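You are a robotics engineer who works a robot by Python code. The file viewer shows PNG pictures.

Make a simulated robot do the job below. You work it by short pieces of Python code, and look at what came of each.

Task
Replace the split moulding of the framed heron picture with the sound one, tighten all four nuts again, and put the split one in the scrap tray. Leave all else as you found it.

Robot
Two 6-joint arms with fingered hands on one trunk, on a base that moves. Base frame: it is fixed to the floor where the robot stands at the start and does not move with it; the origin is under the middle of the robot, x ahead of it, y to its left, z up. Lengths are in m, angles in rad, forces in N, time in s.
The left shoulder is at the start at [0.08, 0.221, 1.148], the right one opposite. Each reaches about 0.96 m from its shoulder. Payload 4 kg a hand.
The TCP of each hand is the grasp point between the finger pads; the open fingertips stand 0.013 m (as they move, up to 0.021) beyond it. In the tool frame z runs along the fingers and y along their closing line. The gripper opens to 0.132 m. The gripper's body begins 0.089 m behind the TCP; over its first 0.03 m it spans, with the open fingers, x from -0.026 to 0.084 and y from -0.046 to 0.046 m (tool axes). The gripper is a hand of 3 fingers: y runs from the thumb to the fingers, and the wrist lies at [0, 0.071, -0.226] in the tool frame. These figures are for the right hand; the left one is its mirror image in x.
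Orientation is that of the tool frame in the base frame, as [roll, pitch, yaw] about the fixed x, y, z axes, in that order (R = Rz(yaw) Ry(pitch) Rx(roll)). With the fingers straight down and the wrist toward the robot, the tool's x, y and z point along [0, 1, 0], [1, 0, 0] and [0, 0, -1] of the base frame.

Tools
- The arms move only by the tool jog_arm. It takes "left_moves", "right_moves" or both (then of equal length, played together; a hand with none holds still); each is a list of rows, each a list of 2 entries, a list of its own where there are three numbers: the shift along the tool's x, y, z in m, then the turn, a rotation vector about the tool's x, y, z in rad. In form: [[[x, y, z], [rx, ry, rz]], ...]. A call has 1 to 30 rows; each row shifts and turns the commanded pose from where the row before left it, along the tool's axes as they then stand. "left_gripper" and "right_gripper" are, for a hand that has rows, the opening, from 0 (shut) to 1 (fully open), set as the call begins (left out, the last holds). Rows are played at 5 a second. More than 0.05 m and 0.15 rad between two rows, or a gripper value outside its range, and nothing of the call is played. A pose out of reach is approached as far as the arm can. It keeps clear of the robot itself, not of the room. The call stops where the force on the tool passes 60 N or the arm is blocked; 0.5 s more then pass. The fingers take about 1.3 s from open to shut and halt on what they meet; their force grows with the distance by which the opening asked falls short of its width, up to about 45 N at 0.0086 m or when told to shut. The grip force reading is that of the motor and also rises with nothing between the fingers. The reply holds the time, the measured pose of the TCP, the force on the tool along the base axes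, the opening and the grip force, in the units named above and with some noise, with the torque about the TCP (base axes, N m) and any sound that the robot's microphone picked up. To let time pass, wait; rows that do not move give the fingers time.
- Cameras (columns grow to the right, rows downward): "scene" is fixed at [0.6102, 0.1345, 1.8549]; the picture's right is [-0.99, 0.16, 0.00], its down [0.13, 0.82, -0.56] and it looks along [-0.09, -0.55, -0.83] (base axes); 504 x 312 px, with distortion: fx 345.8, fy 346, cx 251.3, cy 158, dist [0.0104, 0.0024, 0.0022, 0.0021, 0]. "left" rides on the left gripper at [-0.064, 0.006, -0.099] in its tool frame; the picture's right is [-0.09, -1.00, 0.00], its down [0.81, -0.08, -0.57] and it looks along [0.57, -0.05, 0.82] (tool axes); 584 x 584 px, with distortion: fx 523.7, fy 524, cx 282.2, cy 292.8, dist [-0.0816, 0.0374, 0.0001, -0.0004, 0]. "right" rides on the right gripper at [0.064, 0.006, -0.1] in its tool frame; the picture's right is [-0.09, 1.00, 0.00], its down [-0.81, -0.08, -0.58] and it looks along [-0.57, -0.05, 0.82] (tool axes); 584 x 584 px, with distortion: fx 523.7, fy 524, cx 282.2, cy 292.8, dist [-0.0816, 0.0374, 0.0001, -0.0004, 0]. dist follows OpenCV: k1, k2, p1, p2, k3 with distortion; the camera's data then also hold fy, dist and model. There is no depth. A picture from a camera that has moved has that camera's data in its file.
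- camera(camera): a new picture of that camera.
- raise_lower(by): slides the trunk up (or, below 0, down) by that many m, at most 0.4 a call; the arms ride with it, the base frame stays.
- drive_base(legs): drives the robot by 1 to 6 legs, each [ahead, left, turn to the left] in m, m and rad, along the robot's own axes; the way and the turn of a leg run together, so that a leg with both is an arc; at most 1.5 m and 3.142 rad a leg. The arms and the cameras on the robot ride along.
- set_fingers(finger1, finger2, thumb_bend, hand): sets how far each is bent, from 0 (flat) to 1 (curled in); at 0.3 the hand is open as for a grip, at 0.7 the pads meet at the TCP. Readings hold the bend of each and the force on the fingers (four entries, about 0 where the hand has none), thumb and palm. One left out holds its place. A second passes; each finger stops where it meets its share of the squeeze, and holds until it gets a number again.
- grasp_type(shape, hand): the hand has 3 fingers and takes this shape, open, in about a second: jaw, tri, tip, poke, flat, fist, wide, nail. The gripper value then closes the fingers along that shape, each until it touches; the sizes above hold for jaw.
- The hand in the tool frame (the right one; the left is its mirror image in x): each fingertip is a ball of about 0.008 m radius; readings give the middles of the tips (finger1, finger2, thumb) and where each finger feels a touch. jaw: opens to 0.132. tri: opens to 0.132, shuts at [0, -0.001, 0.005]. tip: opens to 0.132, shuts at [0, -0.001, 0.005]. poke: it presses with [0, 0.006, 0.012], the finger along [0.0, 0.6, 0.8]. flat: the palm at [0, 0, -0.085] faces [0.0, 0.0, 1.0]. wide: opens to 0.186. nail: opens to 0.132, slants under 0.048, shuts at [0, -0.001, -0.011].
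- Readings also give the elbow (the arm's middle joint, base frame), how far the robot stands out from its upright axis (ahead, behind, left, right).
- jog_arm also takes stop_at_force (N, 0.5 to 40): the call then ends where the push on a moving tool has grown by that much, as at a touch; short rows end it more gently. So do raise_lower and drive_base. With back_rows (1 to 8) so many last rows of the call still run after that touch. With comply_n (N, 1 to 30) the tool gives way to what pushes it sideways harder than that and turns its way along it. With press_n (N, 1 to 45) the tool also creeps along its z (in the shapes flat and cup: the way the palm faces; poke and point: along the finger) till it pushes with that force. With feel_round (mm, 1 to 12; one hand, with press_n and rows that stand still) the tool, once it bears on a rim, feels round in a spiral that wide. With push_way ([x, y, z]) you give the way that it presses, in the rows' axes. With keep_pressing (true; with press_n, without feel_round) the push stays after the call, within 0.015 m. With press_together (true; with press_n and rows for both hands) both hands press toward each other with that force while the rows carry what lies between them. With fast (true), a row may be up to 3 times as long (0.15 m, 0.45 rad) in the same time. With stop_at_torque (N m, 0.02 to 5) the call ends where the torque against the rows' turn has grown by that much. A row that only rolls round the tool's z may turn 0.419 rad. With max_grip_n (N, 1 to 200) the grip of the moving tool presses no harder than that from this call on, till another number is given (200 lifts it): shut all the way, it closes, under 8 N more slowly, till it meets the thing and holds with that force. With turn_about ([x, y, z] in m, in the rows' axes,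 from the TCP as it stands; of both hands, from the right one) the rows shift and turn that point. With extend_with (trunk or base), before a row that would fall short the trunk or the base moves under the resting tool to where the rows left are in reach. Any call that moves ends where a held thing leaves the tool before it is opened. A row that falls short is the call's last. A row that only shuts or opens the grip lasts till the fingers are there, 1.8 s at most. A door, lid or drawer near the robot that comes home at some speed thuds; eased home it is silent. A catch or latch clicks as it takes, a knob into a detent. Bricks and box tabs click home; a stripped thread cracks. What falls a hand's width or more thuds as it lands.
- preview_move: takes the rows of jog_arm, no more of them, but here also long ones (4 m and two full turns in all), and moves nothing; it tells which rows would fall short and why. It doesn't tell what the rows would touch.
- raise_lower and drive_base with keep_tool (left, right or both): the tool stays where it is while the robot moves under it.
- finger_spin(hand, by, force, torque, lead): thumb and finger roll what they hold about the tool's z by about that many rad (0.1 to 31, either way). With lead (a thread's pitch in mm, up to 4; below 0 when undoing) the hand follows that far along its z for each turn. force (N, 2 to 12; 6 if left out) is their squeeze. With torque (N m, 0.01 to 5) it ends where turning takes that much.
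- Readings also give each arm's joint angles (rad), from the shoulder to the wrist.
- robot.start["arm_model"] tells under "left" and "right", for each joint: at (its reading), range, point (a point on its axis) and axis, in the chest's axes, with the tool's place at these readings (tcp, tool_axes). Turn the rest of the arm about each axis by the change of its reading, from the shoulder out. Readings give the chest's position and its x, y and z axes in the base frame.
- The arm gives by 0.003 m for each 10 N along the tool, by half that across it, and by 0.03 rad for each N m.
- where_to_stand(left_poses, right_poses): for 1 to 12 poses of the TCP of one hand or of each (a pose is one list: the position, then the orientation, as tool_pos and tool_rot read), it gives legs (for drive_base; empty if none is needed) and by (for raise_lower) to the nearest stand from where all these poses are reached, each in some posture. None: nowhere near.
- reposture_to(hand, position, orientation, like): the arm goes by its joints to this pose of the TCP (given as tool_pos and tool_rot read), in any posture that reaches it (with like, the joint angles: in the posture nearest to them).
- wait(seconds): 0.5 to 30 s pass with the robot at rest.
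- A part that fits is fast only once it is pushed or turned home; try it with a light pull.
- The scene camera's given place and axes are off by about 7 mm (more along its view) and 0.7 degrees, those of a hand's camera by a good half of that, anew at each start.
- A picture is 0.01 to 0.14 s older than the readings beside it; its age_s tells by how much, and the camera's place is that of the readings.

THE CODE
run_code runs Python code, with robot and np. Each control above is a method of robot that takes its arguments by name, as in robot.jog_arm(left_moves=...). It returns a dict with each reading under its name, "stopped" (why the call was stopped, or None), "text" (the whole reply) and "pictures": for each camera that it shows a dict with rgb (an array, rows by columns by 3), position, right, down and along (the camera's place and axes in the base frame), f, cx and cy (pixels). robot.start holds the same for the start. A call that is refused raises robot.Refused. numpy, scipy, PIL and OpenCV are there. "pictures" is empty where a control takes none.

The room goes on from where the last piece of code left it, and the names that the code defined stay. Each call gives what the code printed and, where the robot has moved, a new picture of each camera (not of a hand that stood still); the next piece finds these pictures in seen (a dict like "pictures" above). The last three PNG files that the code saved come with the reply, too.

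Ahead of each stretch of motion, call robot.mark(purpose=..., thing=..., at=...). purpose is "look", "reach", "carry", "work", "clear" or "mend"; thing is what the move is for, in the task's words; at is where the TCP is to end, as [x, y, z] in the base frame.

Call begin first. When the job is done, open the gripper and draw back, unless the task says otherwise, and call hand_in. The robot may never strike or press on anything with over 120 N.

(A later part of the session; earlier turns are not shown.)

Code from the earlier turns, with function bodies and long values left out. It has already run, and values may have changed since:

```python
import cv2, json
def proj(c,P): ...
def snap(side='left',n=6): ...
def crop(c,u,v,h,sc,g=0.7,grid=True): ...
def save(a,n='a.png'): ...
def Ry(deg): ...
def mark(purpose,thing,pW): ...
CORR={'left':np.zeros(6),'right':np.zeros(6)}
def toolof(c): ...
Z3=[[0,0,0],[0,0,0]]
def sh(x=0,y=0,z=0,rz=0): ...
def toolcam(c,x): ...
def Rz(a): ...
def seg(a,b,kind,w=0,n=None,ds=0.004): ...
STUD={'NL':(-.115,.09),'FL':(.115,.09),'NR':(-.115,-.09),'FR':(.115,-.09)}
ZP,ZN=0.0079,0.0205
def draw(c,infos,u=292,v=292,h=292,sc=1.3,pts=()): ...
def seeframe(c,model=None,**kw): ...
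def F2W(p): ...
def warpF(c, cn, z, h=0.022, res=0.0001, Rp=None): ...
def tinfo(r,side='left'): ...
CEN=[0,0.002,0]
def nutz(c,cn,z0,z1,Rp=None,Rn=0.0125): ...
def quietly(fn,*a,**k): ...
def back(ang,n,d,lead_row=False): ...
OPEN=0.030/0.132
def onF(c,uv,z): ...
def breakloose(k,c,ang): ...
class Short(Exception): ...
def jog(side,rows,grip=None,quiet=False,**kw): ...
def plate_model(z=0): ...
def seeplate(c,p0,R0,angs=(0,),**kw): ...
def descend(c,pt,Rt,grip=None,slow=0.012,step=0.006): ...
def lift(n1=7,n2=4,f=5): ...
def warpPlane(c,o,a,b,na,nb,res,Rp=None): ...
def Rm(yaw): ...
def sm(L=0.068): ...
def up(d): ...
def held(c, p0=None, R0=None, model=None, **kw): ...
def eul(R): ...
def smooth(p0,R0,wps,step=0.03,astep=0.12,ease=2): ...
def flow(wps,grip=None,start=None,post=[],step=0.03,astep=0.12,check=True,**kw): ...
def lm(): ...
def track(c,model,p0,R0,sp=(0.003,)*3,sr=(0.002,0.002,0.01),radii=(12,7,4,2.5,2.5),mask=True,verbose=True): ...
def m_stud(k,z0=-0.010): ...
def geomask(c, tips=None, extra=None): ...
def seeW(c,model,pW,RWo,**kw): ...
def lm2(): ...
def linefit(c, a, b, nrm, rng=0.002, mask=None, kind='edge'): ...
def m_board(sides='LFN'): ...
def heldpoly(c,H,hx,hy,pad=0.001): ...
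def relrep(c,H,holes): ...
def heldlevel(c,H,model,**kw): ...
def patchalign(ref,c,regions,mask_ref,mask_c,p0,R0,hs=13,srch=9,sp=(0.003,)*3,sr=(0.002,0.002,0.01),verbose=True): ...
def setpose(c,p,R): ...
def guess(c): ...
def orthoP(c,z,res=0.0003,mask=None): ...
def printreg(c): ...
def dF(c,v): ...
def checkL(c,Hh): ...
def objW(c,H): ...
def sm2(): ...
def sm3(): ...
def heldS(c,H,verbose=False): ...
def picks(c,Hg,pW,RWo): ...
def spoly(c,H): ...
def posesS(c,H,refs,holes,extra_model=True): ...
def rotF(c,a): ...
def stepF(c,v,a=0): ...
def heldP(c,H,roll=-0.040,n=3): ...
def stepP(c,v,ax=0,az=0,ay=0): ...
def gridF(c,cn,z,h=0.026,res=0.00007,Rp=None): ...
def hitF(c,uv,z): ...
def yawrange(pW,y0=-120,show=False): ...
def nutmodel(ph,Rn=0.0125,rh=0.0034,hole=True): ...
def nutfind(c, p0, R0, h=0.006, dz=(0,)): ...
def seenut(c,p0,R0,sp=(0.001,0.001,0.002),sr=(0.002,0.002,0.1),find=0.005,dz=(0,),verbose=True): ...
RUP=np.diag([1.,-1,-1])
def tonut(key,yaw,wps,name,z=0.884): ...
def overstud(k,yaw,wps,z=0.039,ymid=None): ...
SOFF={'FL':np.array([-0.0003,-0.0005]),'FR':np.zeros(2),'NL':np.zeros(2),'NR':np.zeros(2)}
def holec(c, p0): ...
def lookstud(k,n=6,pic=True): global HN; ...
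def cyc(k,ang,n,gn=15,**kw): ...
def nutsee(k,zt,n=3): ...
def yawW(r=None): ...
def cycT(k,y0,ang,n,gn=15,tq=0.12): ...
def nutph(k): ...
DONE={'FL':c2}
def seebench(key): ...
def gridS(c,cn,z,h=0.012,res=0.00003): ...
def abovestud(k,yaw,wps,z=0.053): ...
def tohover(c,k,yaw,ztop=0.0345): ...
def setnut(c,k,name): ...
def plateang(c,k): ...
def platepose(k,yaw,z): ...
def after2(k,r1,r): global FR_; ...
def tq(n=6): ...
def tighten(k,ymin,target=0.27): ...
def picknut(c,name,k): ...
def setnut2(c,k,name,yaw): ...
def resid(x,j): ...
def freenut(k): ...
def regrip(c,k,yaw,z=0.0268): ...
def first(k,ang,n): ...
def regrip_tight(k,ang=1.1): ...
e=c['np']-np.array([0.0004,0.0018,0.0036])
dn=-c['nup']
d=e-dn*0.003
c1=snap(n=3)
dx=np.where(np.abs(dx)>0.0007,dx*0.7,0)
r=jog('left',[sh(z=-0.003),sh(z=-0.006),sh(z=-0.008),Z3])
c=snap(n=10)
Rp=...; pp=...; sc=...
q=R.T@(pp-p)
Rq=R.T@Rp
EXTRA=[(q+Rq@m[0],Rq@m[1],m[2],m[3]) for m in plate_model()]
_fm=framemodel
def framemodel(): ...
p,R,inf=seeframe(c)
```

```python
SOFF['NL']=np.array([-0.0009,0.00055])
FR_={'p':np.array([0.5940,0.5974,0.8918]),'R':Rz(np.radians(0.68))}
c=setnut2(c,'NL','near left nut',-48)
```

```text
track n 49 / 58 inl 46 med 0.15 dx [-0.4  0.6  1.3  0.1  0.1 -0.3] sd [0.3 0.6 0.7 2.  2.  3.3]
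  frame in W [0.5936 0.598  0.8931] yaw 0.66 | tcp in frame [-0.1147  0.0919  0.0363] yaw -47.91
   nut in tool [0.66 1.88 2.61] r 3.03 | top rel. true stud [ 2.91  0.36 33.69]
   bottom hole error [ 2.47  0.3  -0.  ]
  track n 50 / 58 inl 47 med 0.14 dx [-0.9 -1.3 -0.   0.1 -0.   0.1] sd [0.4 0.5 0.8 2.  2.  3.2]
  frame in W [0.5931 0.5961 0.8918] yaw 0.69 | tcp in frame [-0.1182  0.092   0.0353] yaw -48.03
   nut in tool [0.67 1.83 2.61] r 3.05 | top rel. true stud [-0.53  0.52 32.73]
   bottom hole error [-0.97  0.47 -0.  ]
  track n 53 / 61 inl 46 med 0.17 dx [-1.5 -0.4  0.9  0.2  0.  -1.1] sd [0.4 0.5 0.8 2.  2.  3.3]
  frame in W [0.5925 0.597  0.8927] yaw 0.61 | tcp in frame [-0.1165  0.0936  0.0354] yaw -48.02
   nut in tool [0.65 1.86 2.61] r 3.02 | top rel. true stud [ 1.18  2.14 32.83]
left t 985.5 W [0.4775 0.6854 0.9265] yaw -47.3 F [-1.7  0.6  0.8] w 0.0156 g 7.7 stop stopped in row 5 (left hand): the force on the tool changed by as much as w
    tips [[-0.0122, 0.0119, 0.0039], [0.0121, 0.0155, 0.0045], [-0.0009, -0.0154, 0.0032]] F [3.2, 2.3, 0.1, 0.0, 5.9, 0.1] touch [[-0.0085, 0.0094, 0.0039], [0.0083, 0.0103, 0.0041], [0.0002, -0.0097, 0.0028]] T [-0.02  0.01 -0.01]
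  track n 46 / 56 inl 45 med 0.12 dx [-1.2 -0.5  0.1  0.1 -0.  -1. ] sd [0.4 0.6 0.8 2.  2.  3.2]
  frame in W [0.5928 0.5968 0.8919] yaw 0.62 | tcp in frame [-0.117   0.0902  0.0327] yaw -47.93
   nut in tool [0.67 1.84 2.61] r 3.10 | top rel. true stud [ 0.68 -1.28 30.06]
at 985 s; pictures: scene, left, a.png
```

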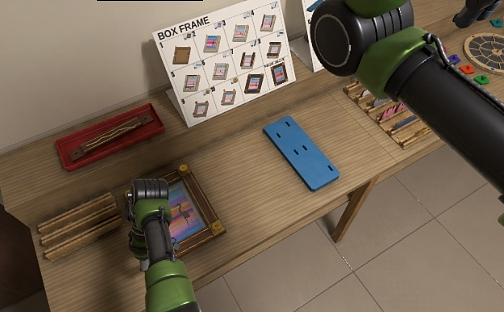

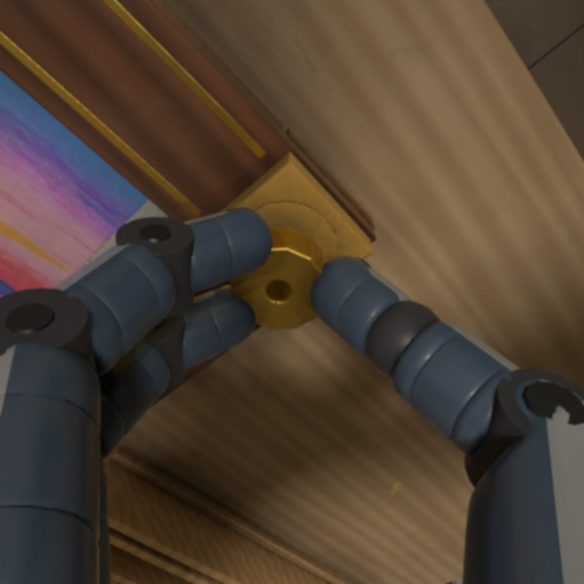

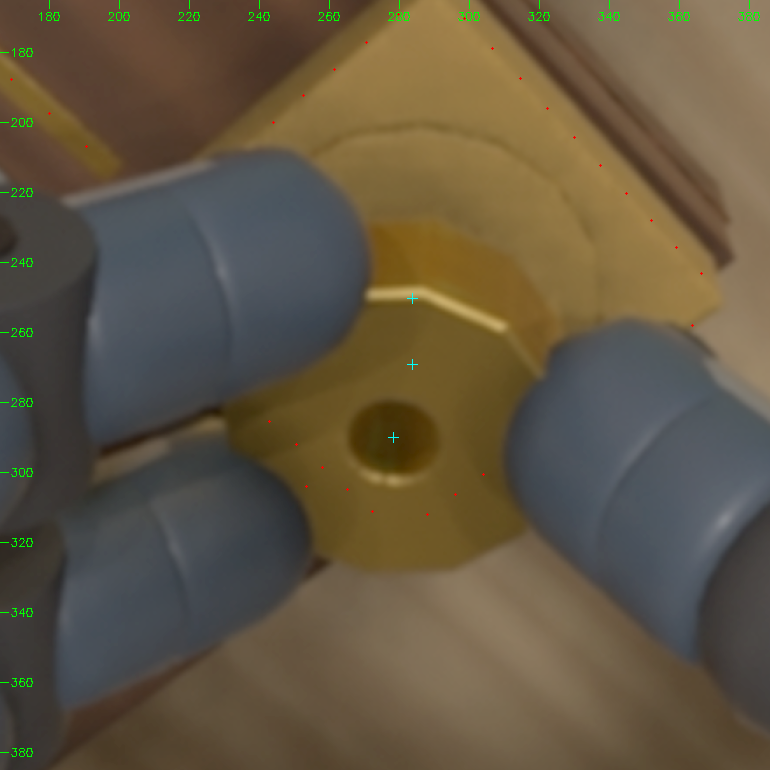

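```python
r=jog('left',[stepF(c,[-0.0002,0.0006,-0.0002])]*2+[stepF(c,[0,0,-0.0008])]*4+[Z3],stop_at_force=2.5);tinfo(r)
c=lookstud('NL')
```

```text
left t 987.1 W [0.4768 0.6877 0.9217] yaw -47.3 F [-0.   0.9 -1.2] w 0.0155 g 8.2 stop None
    tips [[-0.0122, 0.0119, 0.0039], [0.0121, 0.0155, 0.0045], [-0.0009, -0.0154, 0.0032]] F [3.4, 2.8, 0.0, 0.0, 5.2, 0.1] touch [[-0.0081, 0.0094, 0.0039], [0.0078, 0.0111, 0.0046], [0.0, -0.0108, 0.0038]] T [-0.04 -0.04  0.03]
  track n 43 / 52 inl 42 med 0.09 dx [-0.9 -1.7 -0.   0.1 -0.   1. ] sd [0.4 0.6 0.8 2.  2.  3.4]
  frame in W [0.5931 0.5957 0.8918] yaw 0.74 | tcp in frame [-0.1179  0.0929  0.0291] yaw -48.03
   nut in tool [0.54 1.84 2.61] r 3.15 | top rel. true stud [-0.32  1.39 26.49]
at 987 s; pictures: scene, left, a.png
```

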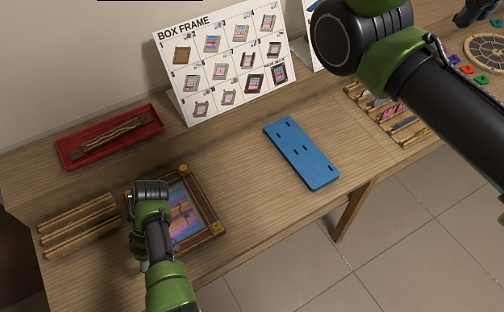

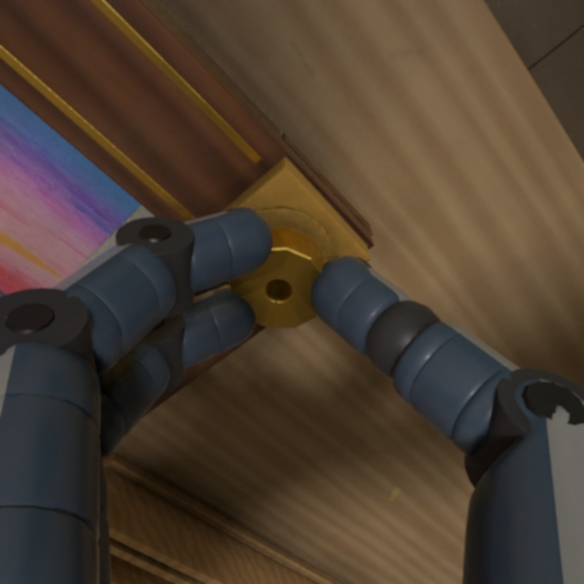

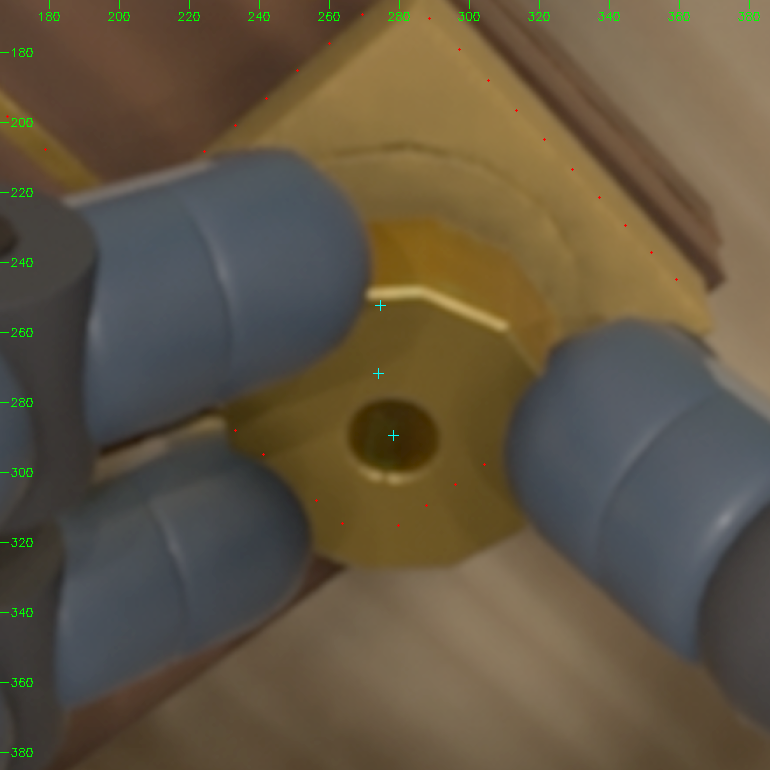

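```python
EXTRA=sum([seg([-0.115+d-0.001,0.069,0],[-0.115+d+0.001,0.069,0],'edge',n=6) for d in(-.013,.013)],[])
r=jog('left',[stepF(c,[0,0,-0.0008])]*3,stop_at_force=2);tinfo(r)
print(robot.preview_move(left_moves=[sh(rz=0.225)]*10)['text'].split('\n')[0])
r1=jog('left',[sh(z=0.0007/7,rz=2.25/7)]*7,turn_about=[0.0004,0.0018,0]);tinfo(r1)
r=back(-2.42,7,np.zeros(3),lead_row=True)
c=freenut('NL');print(c['tpF'])
```

```text
left t 988.6 W [0.477  0.6873 0.9213] yaw -47.3 F [0.2 2.2 1.5] w 0.0156 g 8.5 stop stopped in row 3 (left hand): the force on the tool changed by as much as w
    tips [[-0.0122, 0.0119, 0.0039], [0.0119, 0.0142, 0.0034], [-0.0009, -0.0154, 0.0032]] F [2.9, 2.9, 0.1, 0.1, 6.1, 0.0] touch [[-0.0077, 0.0075, 0.004], [0.0075, 0.012, 0.0037], [0.0007, -0.01, 0.0024]] T [-0.02 -0.03  0.04]
every row is in reach
left t 990.5 W [0.4792 0.6873 0.9208] yaw -176.1 F [0.8 2.4 1.2] w 0.0149 g 8.7 stop None
    tips [[-0.0127, 0.0127, 0.0042], [0.0119, 0.0142, 0.0034], [0.0004, -0.0159, 0.0045]] F [4.0, 3.1, 0.0, 0.0, 6.0, 0.0] touch [[-0.0096, 0.0089, 0.0041], [0.008, 0.011, 0.0059], [0.0004, -0.0103, 0.0036]] T [-0.04  0.    0.03]
  track n 31 / 32 inl 31 med 0.08 dx [-0.5  0.4  0.3 -0.   0.   2.1] sd [0.4 0.7 0.8 2.  2.  4.6]
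  frame in W [0.5935 0.5978 0.8921] yaw 0.80 | tcp in frame [-0.1174  0.0912  0.0273] yaw -38.29
   nut top in tool [0.47 1.65 2.82] axis [-0.012  0.009  1.   ] score 27.1/52
top rel stud [ 0.11  0.01 24.48] axis [-0.002  0.011  1.   ]
[-0.1174  0.0912  0.0273]
at 994 s; pictures: scene, left, a.png
```

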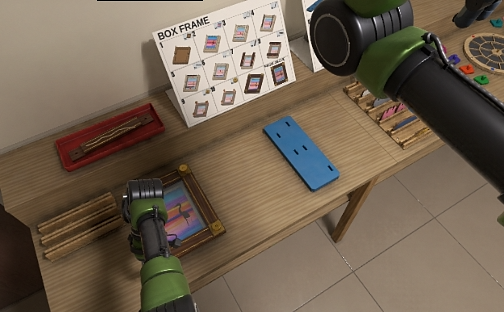

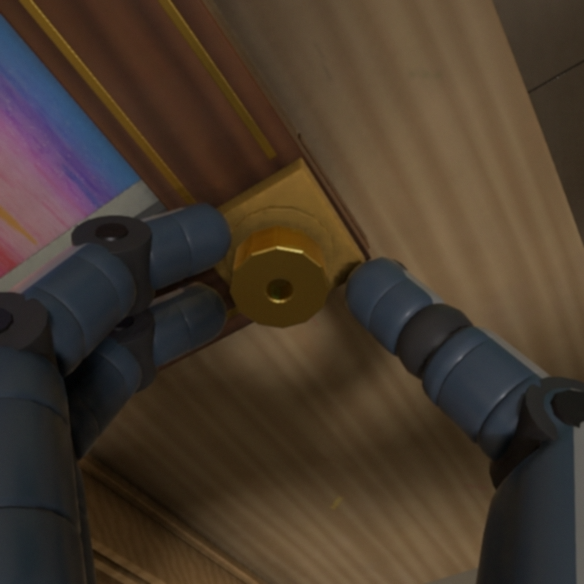

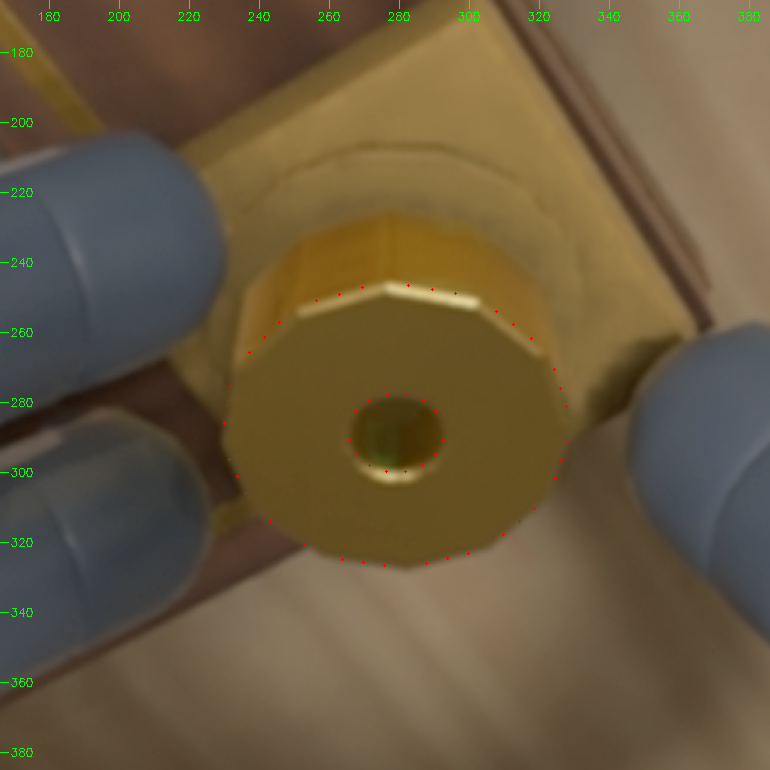

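```python
ST=dict(zt=0.0244,d=np.zeros(3),n=0);after2('NL',r1,r)
for i in range(3): r1,r=cyc('NL',2.42,7)
a,inf=plateang(ST['c'],'NL');save(crop(ST['c'],276,275,110,3.5))
```

```text
1 t 993.6 w 0.0149 F [1. 2. 1.] Tz 0.03 | rise 4.00 lat -0.0 ph -1 err [ 0.4 -0.4  1.4] fr [0.594 0.598]  []
2 t 999.5 w 0.0171 F [1. 1. 0.] Tz 0.04 | rise 3.58 lat 0.0 ph -14 err [-0.3  0.8  0.1] fr [0.594 0.598]  []
3 t 1005.7 w 0.015 F [-2. -1.  0.] Tz 0.04 | rise 3.20 lat -0.1 ph -7 err [-0.3  0.2  0.3] fr [0.593 0.597]  []
4 t 1011.6 w 0.0163 F [-0. -1. -0.] Tz 0.02 | rise 1.94 lat 0.2 ph -14 err [ 2.4 -2.8  0.8] fr [0.592 0.601]  []
   plate NL turn -26.2 at [-0.6  0.9  8. ] 11
at 1012 s; pictures: scene, a.png
```

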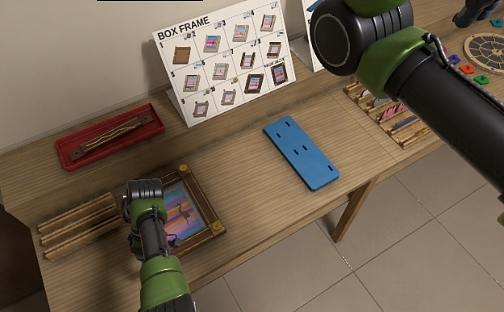

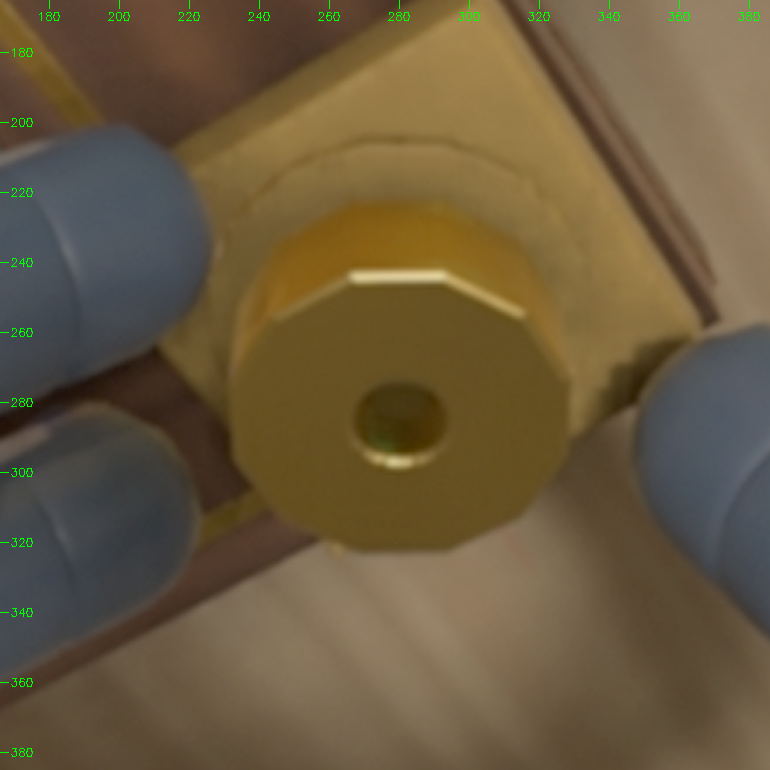

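```python
FR_={'p':np.array([0.5935,0.5977,0.8920]),'R':Rz(np.radians(0.75))}
_nutsee=nutsee
def nutsee(k,zt,n=3):
    c=snap(n=n);ct=toolcam(c,CORR['left']);S=STUD[k]+SOFF[k]
    p,R,inf=quietly(seeframe,c)
    pn=nutfind(c,np.array([0,0.002,c['tpF'][2]-zt]),RUP,0.004);pn,rh=holec(c,pn)
    # seat the frame fit on the nut's hole, then refine with short search radii only
    p0=pn-R@np.r_[S,zt];p,R,inf=quietly(track,c,framemodel(),p0,R,sp=(0.001,0.001,0.001),radii=(4,2.5,2.5))
    tp,tR=toolof(c);c['fp'],c['fR'],c['inf']=p,R,inf;c['tpF']=-R.T@p;c['tRF']=R.T;c['Wp']=tp+tR@p
    uv=proj(ct,pn[None])[0];zs=np.arange(zt-0.002,zt+0.002,0.00002);A=p+np.c_[np.tile(S,(len(zs),1)),zs]@R.T;j=np.abs(proj(ct,A)[:,1]-uv[1]).argmin()
    ax=A[j].copy();lat=pn[1]-ax[1];ax[1]=pn[1]
    return c,zs[j],ax,lat,nutz(c,(R.T@(ax-p))[:2],zs[j]-0.0002,zs[j]+0.00025)[2]
ST['zt']=ZN+0.0028;ST['n']-=1;after2('NL',r1,r)
assert abs(ST['zt']-ZN-0.0028)<0.0007 and np.abs(ST['d']).max()<0.001
for i in range(5):
    ST['zt']-=0.00036;r1,r=cyc('NL',2.42,7)
    if ST['zt']-ZN<0.0009 or np.abs(ST['d']).max()>0.0012: break
save(crop(ST['c'],276,275,110,3.5))
```

```text
4 t 1011.6 w 0.0163 F [-0. -1. -0.] Tz 0.02 | rise 2.84 lat 0.0 ph 11 err [-0.6 -0.6  0.8] fr [0.592 0.597]  []
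5 t 1017.8 w 0.0167 F [ 0. -1.  0.] Tz -0.01 | rise 2.44 lat -0.0 ph -7 err [-0.1  0.2  1.5] fr [0.591 0.597]  []
6 t 1023.9 w 0.0153 F [-1. -1. -1.] Tz 0.06 | rise 2.08 lat 0.1 ph 7 err [ 0.1  0.1 -0.7] fr [0.592 0.598]  []
7 t 1030.0 w 0.0171 F [-2. -0.  0.] Tz 0.06 | rise 1.68 lat 0.2 ph -7 err [1.1 0.9 0.4] fr [0.594 0.598]  []
8 t 1036.3 w 0.0147 F [ 1. -1. -0.] Tz 0.02 | rise 1.12 lat 0.1 ph 7 err [-1.4  0.6  0.5] fr [0.592 0.598]  []
9 t 1042.9 w 0.0161 F [ 1. -4. -1.] Tz 0.0 | rise 0.86 lat 0.2 ph 3 err [ 0.9 -1.4  0.7] fr [0.591 0.597]  []
at 1043 s; pictures: scene, a.png
```

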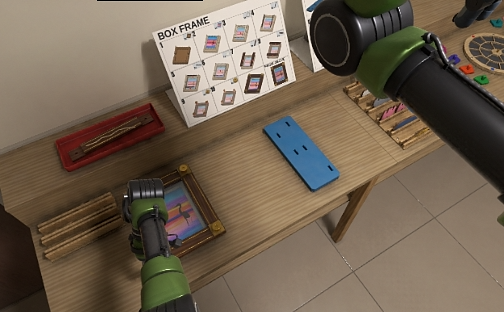

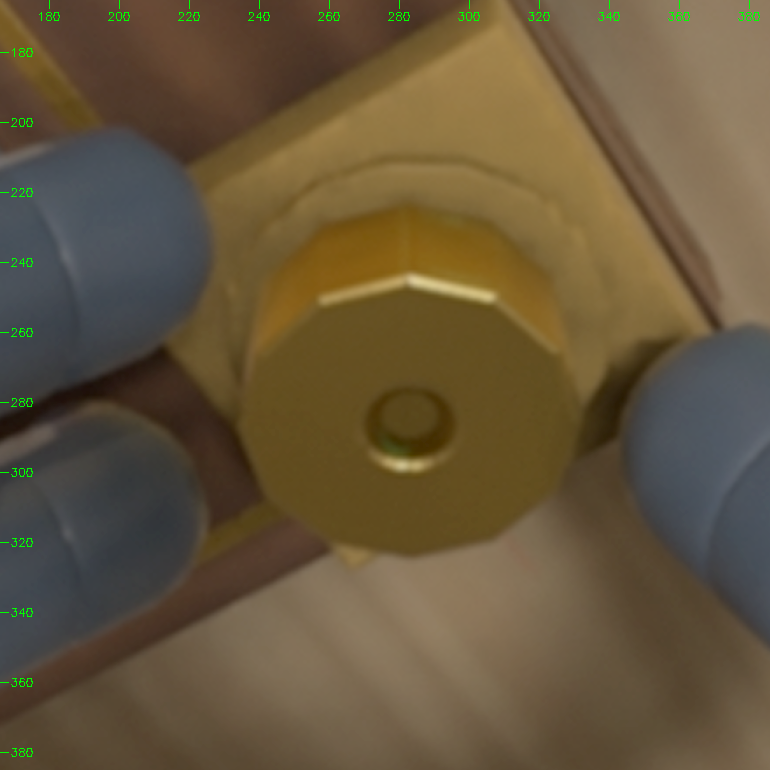

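```python
for i in range(4):
    ST['zt']-=0.00036
    if cycT('NL',-38,2.42,8): break
c=snap(n=3);save(crop(c,276,275,110,3.5));print(yawW())
```

```text
10 t 1049.8 w 0.0155 F [-3.  3. -0.] Tz 0.03 | rise 0.64 lat 0.1 ph 11 err [ 0.5 -0.9  1.2] fr [0.592 0.598]  []
left t 1052.6 W [0.4792 0.6855 0.9231] yaw -136.4 F [-1.4 -2.1  5.7] w 0.0138 g 12.8 stop stopped in row 8 (left hand): the torque grew by the amount asked; the comm
torque stop at yaw -136.3 Tz -0.12 F [-1.4 -2.1  5.7] w 0.0138
stopped in row 8 (left hand): the torque grew by the amount asked; the commanded pose is now the measured one
-136.3305552917966
at 1053 s; pictures: scene, left, a.png
```

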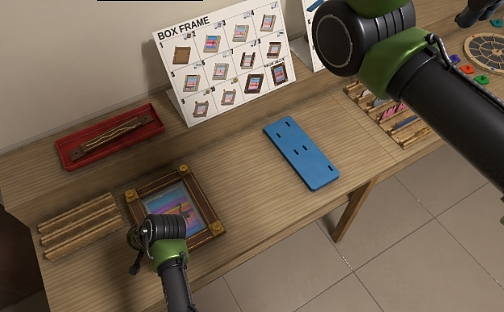

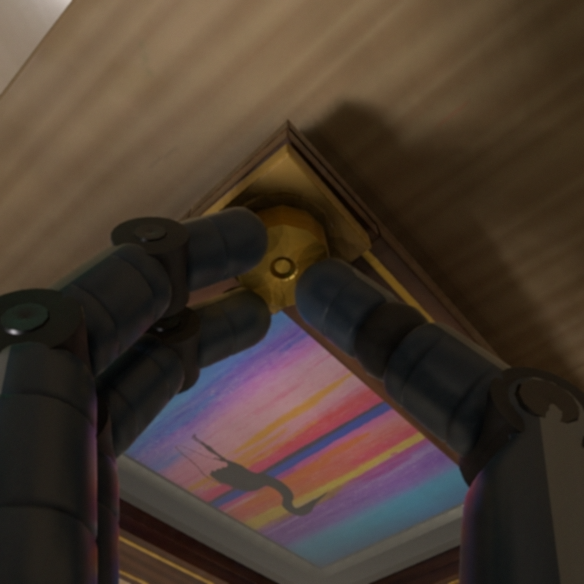

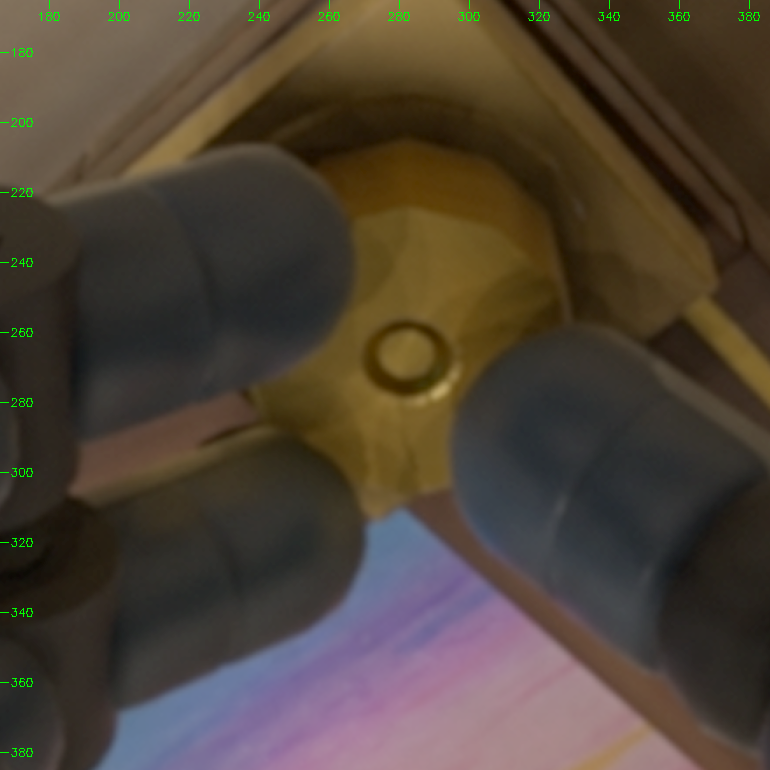

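```python
ST['zt']=ZN+0.0002
regrip_tight('NL',1.1)
r=tighten('NL',-175,target=0.275)
```

```text
offset [-2.6 -1.5  3.4]
11 t 1055.9 w 0.0303 F [-0. -0. -0.] Tz -0.01 | rise -0.08 lat 0.8 ph -9 err [-0.8  2.1 -1.3] fr [0.593 0.6  ]  []
   rise -0.14 lat 0.9 phase -9 tcp [-0.1163  0.0921  0.0247] frame [0.5929 0.5993 0.8913] yaw 0.58
left t 1060.0 W [0.4777 0.691  0.92  ] yaw -90.3 F [-0.2  5.8  2.4] w 0.0153 g 44.9 stop None
    tips [[-0.0119, 0.0163, 0.0064], [0.0116, 0.0145, 0.006], [0.0005, -0.0067, -0.0008]] F [19.3, 30.4, 0.0, 0.0, 73.8, 0.0] touch [[-0.0073, 0.0144, 0.0123], [0.0066, 0.0144, 0.0137], [-0.0023, -0.0056, 0.007]] T [ 0.25 -0.21  0.24]
   rise 0.18 lat 0.7 phase 7 tcp [-0.1158  0.0949  0.0264] frame [0.5927 0.5987 0.8919] yaw 0.57
left t 1061.4 W [0.4782 0.6909 0.9187] yaw -102.3 F [1.9 5.2 0.4] w 0.0152 g 45.2 stop None
    tips [[-0.0119, 0.0163, 0.0064], [0.0116, 0.0145, 0.006], [0.0005, -0.0067, -0.0008]] F [19.5, 31.6, 0.1, 0.1, 67.4, 0.0] touch [[-0.0068, 0.0138, 0.0127], [0.007, 0.0143, 0.0144], [-0.0015, -0.0059, 0.0072]] T [ 0.16 -0.17  0.25]
   rise 0.52 lat 0.6 phase -5 tcp [-0.1148  0.0949  0.0265] frame [0.5923 0.5973 0.8918] yaw 0.45
left t 1062.2 W [0.4786 0.6905 0.9195] yaw -111.3 F [2.9 3.7 0.5] w 0.0152 g 45.3 stop None
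    tips [[-0.0119, 0.0163, 0.0064], [0.0116, 0.0145, 0.006], [0.0005, -0.0067, -0.0008]] F [19.0, 32.3, 0.0, 0.1, 63.8, 0.1] touch [[-0.0084, 0.0138, 0.0119], [0.0076, 0.0135, 0.0141], [-0.003, -0.0064, 0.0084]] T [ 0.15 -0.2   0.34]
   rise 0.74 lat 0.5 phase 5 tcp [-0.1141  0.0947  0.0265] frame [0.5926 0.5973 0.8916] yaw 0.25
at 1062 s; pictures: scene, left, a.png
```

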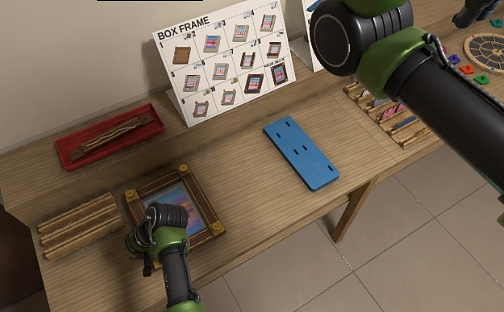

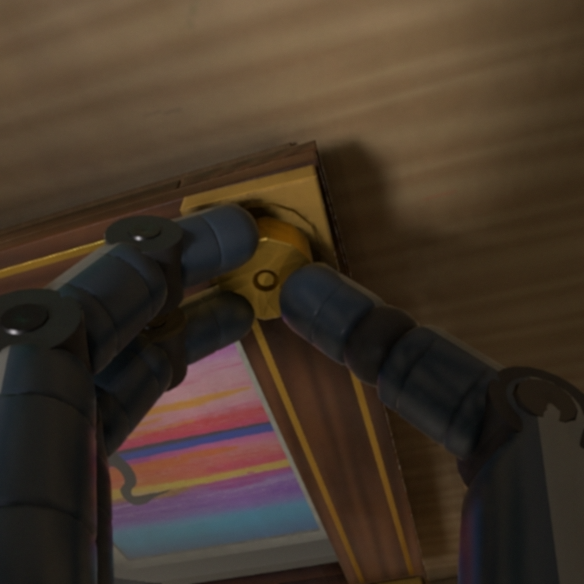

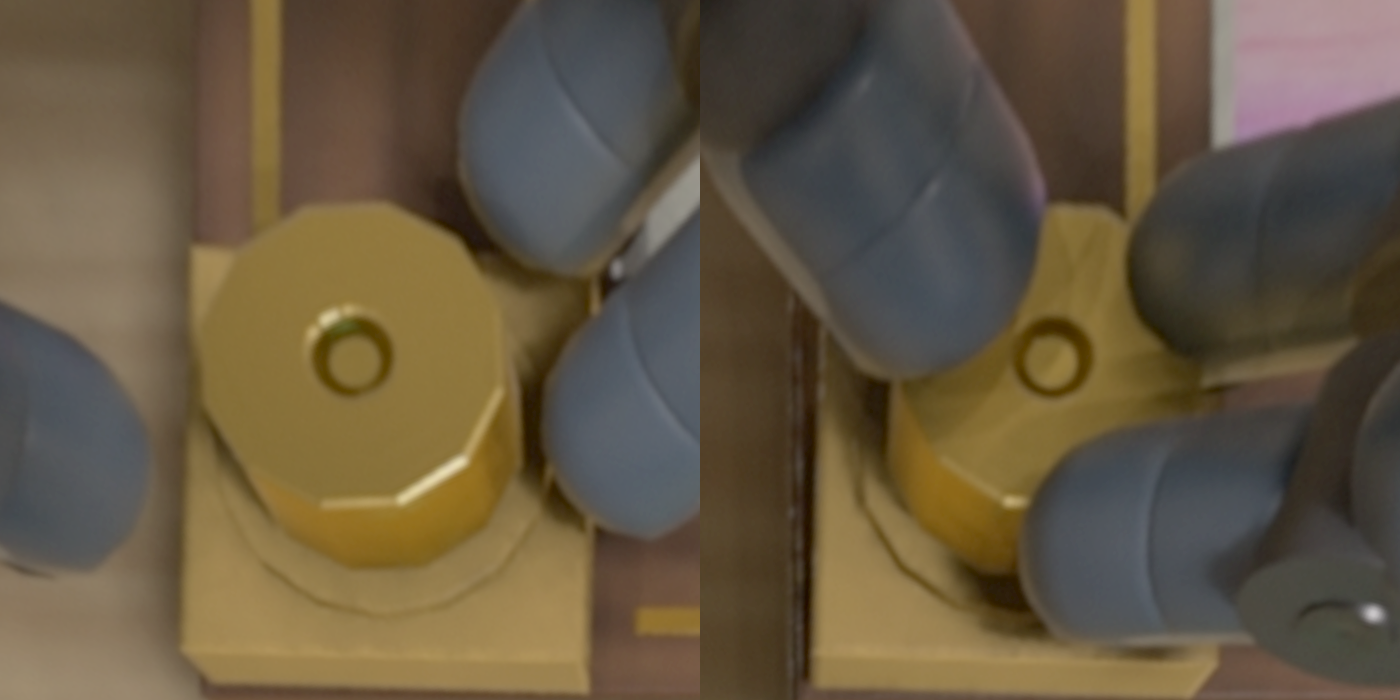

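```python
nutsee=_nutsee;ST['zt']=ZN
c,zt,ax,lat,ph=nutsee('NL',ZN);print(ax,c['tpF'],ph)
r=jog('left',[Z3,sh(ax[0]*0.7,(ax[1]-0.002)*0.7,-0.001),Z3],grip=OPEN,quiet=True)
c,zt,ax,lat,ph=nutsee('NL',ZN);e=np.array([ax[0],ax[1]-0.002,c['tpF'][2]-0.0259]);print('err',(e*1000).round(1),'phase',ph,'rise',zt-ZN,lat)
save(crop(c,276,275,110,3.5))
```

```text
[-0.0002  0.0051  0.0052] [-0.1141  0.0947  0.0265] -13.0
err [ 0.3 -1.7  1.2] phase -14.999999999999998 rise 0.0010199999999997954 0.0005792921128836982
at 1064 s; pictures: scene, left, a.png
```

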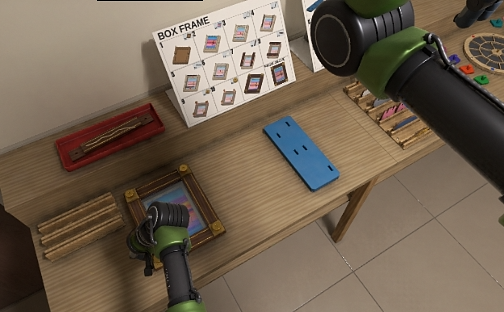

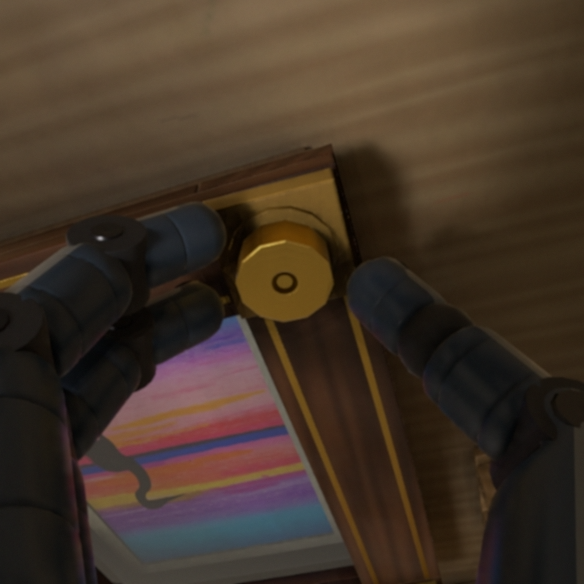

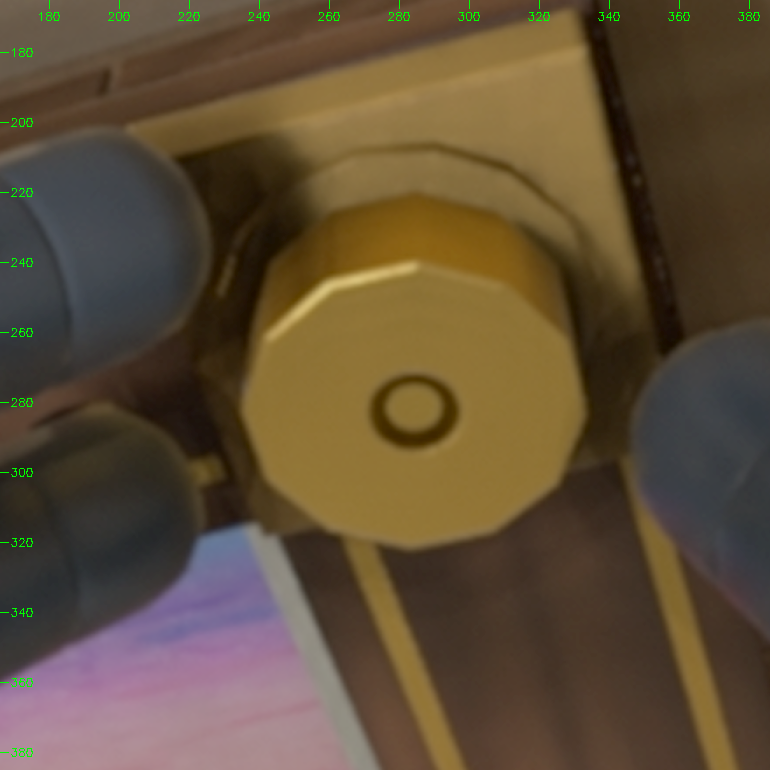

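```python
jog('left',[sh(0,-0.0011,0.0008)],quiet=True)
c0=nutph('NL')
r=jog('left',[Z3]+[sh(rz=0.065)]*2+[Z3]*2,grip=0.0,max_grip_n=200,turn_about=CEN,stop_at_torque=0.38);tinfo(r)
c=nutph('NL');save(np.hstack([warpF(x,STUD['NL'],ZN,h=0.028,res=0.00008) for x in(c0,c)]))
```

```text
rise 0.92 lat 0.6 phase -14 tcp [-0.116   0.0901  0.0267] frame [0.5936 0.5982 0.8906] yaw 0.54
left t 1067.0 W [0.4765 0.6872 0.9203] yaw -118.6 F [-1.8 -0.4  6.3] w 0.0149 g 45.3 stop None
    tips [[-0.0119, 0.0125, 0.0032], [0.012, 0.0123, 0.0038], [0.0002, -0.0089, -0.0004]] F [21.3, 31.6, 0.0, 0.0, 39.5, 0.1] touch [[-0.008, 0.0101, 0.01], [0.0081, 0.0098, 0.0103], [0.0016, -0.0103, 0.01]] T [ 0.   -0.02  0.34]
   rise -0.88 lat 1.3 phase -13 tcp [-0.1118  0.091   0.0278] frame [0.5913 0.598  0.8916] yaw 0.48
at 1067 s; pictures: scene, left, a.png
```

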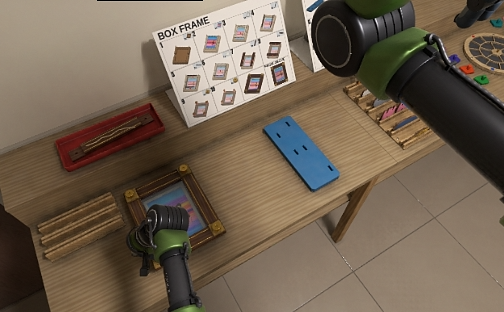

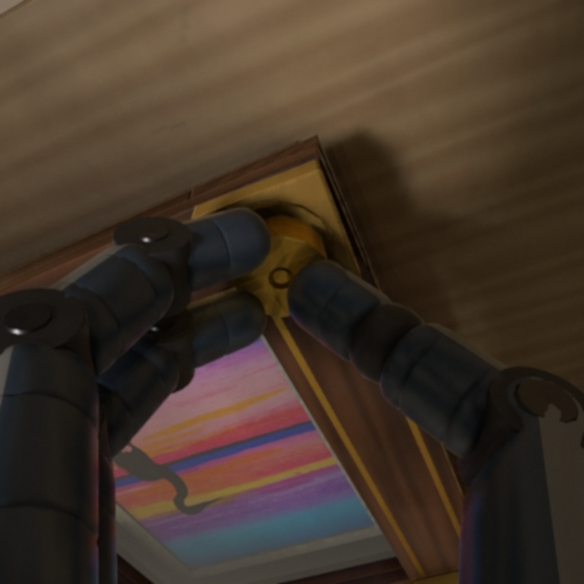

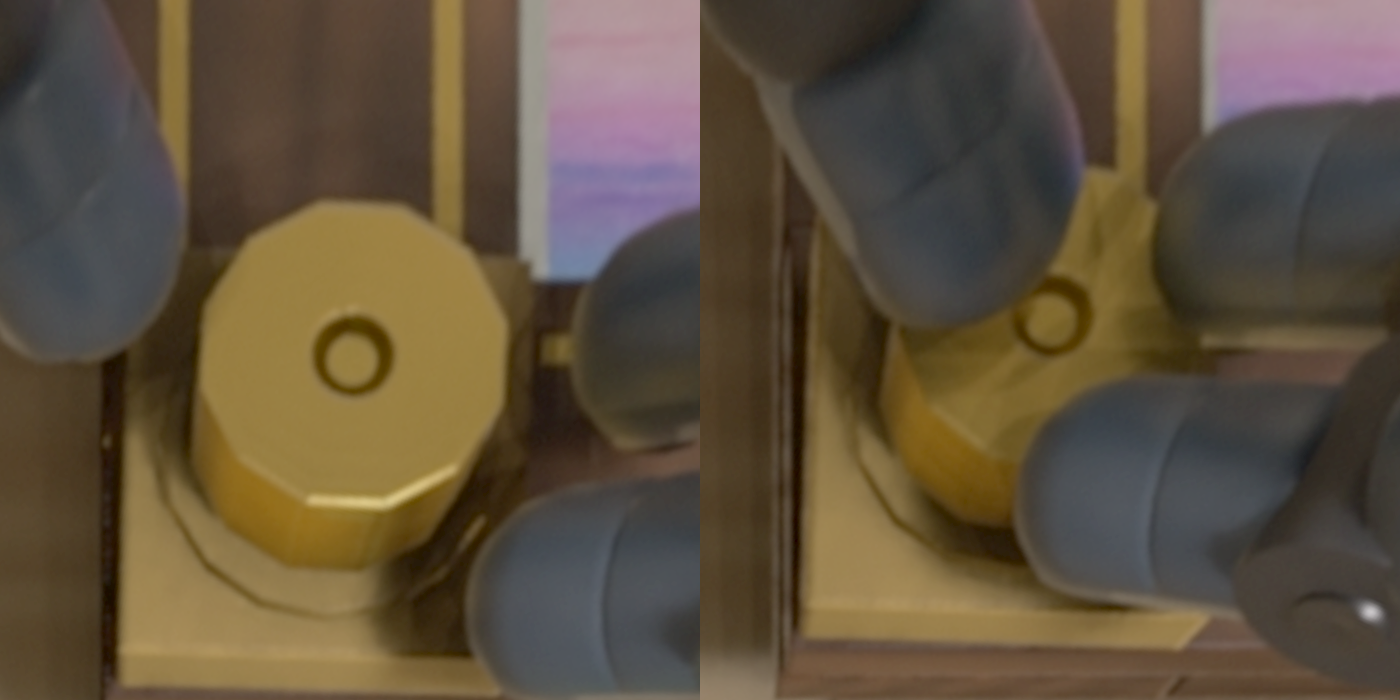

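```python
print([l for l in r['text'].split('\n') if not l.startswith(('left_','right_'))])
goal=np.array([0.34,0.80,1.07])
mark('clear','near left nut',goal)
r=jog('left',[Z3,sh(z=-0.008),sh(z=-0.018)],grip=0.035/0.132,quiet=True)
DONE['NL']=snap(n=3)
r=flow([([0.465,0.70,0.985],Ry(-120)),([0.40,0.755,1.045],Ry(-123)),(goal,Ry(-125))],grip=1.0,post=[Z3],step=0.04)
Z=snap(n=8);seeframe(Z,radii=(12,7,4,2.5,2.5),model=_fm())
S=robot.camera(camera='scene')['pictures']['scene']['rgb'];S=np.mean([robot.camera(camera='scene')['pictures']['scene']['rgb'].astype(float) for i in range(8)],0).astype(np.uint8)
S0=robot.start['pictures']['scene']['rgb']
big=lambda a:cv2.resize(a,None,fx=2.6,fy=2.6,interpolation=cv2.INTER_CUBIC)
save(crop(Z,292,292,292,1.7,grid=False),'a.png');save(np.vstack([big(S0),big(S)]),'b.png')
save(np.vstack([np.hstack([crop(DONE[k],278,225,90,3.5) for k in ks]) for ks in (('FL','FR'),('NL','NR'))]),'c.png')
```

```text
['clock: 1067.0', "left joints allow a turn about the tool's z of: [1.047, -5.061]", 'trunk travel left (down, up): [-0.811, 0.029]', 'robot x, y, heading: [0.4278, 0.2651, -1.203]', 'stands out: [0.617, 0.29, 0.305, 0.296]', 'chest position: [0.4325, 0.2622, 1.5587]', 'chest axes: [[0.3553, -0.9347, -0.002], [0.9347, 0.3553, 0.0004], [0.0003, -0.002, 1.0]]', 'stops so far: 2']
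left t 1071.9 W [0.3403 0.8003 1.0664] yaw -125.1 F [-0.5 -0.  -0.3] w 0.1319 g 0.1 stop None
  track n 316 / 320 inl 316 med 0.11 dx [-1.3 -1.4  1.2 -2.   0.9 -6.1] sd [0.4 0.4 0.4 1.6 1.4 2.1]
  frame in W [0.592  0.5975 0.8931] yaw 0.47 | tcp in frame [-0.2494  0.2054  0.1738] yaw -125.60
at 1072 s; pictures: scene, left, a.png, b.png, c.png
```

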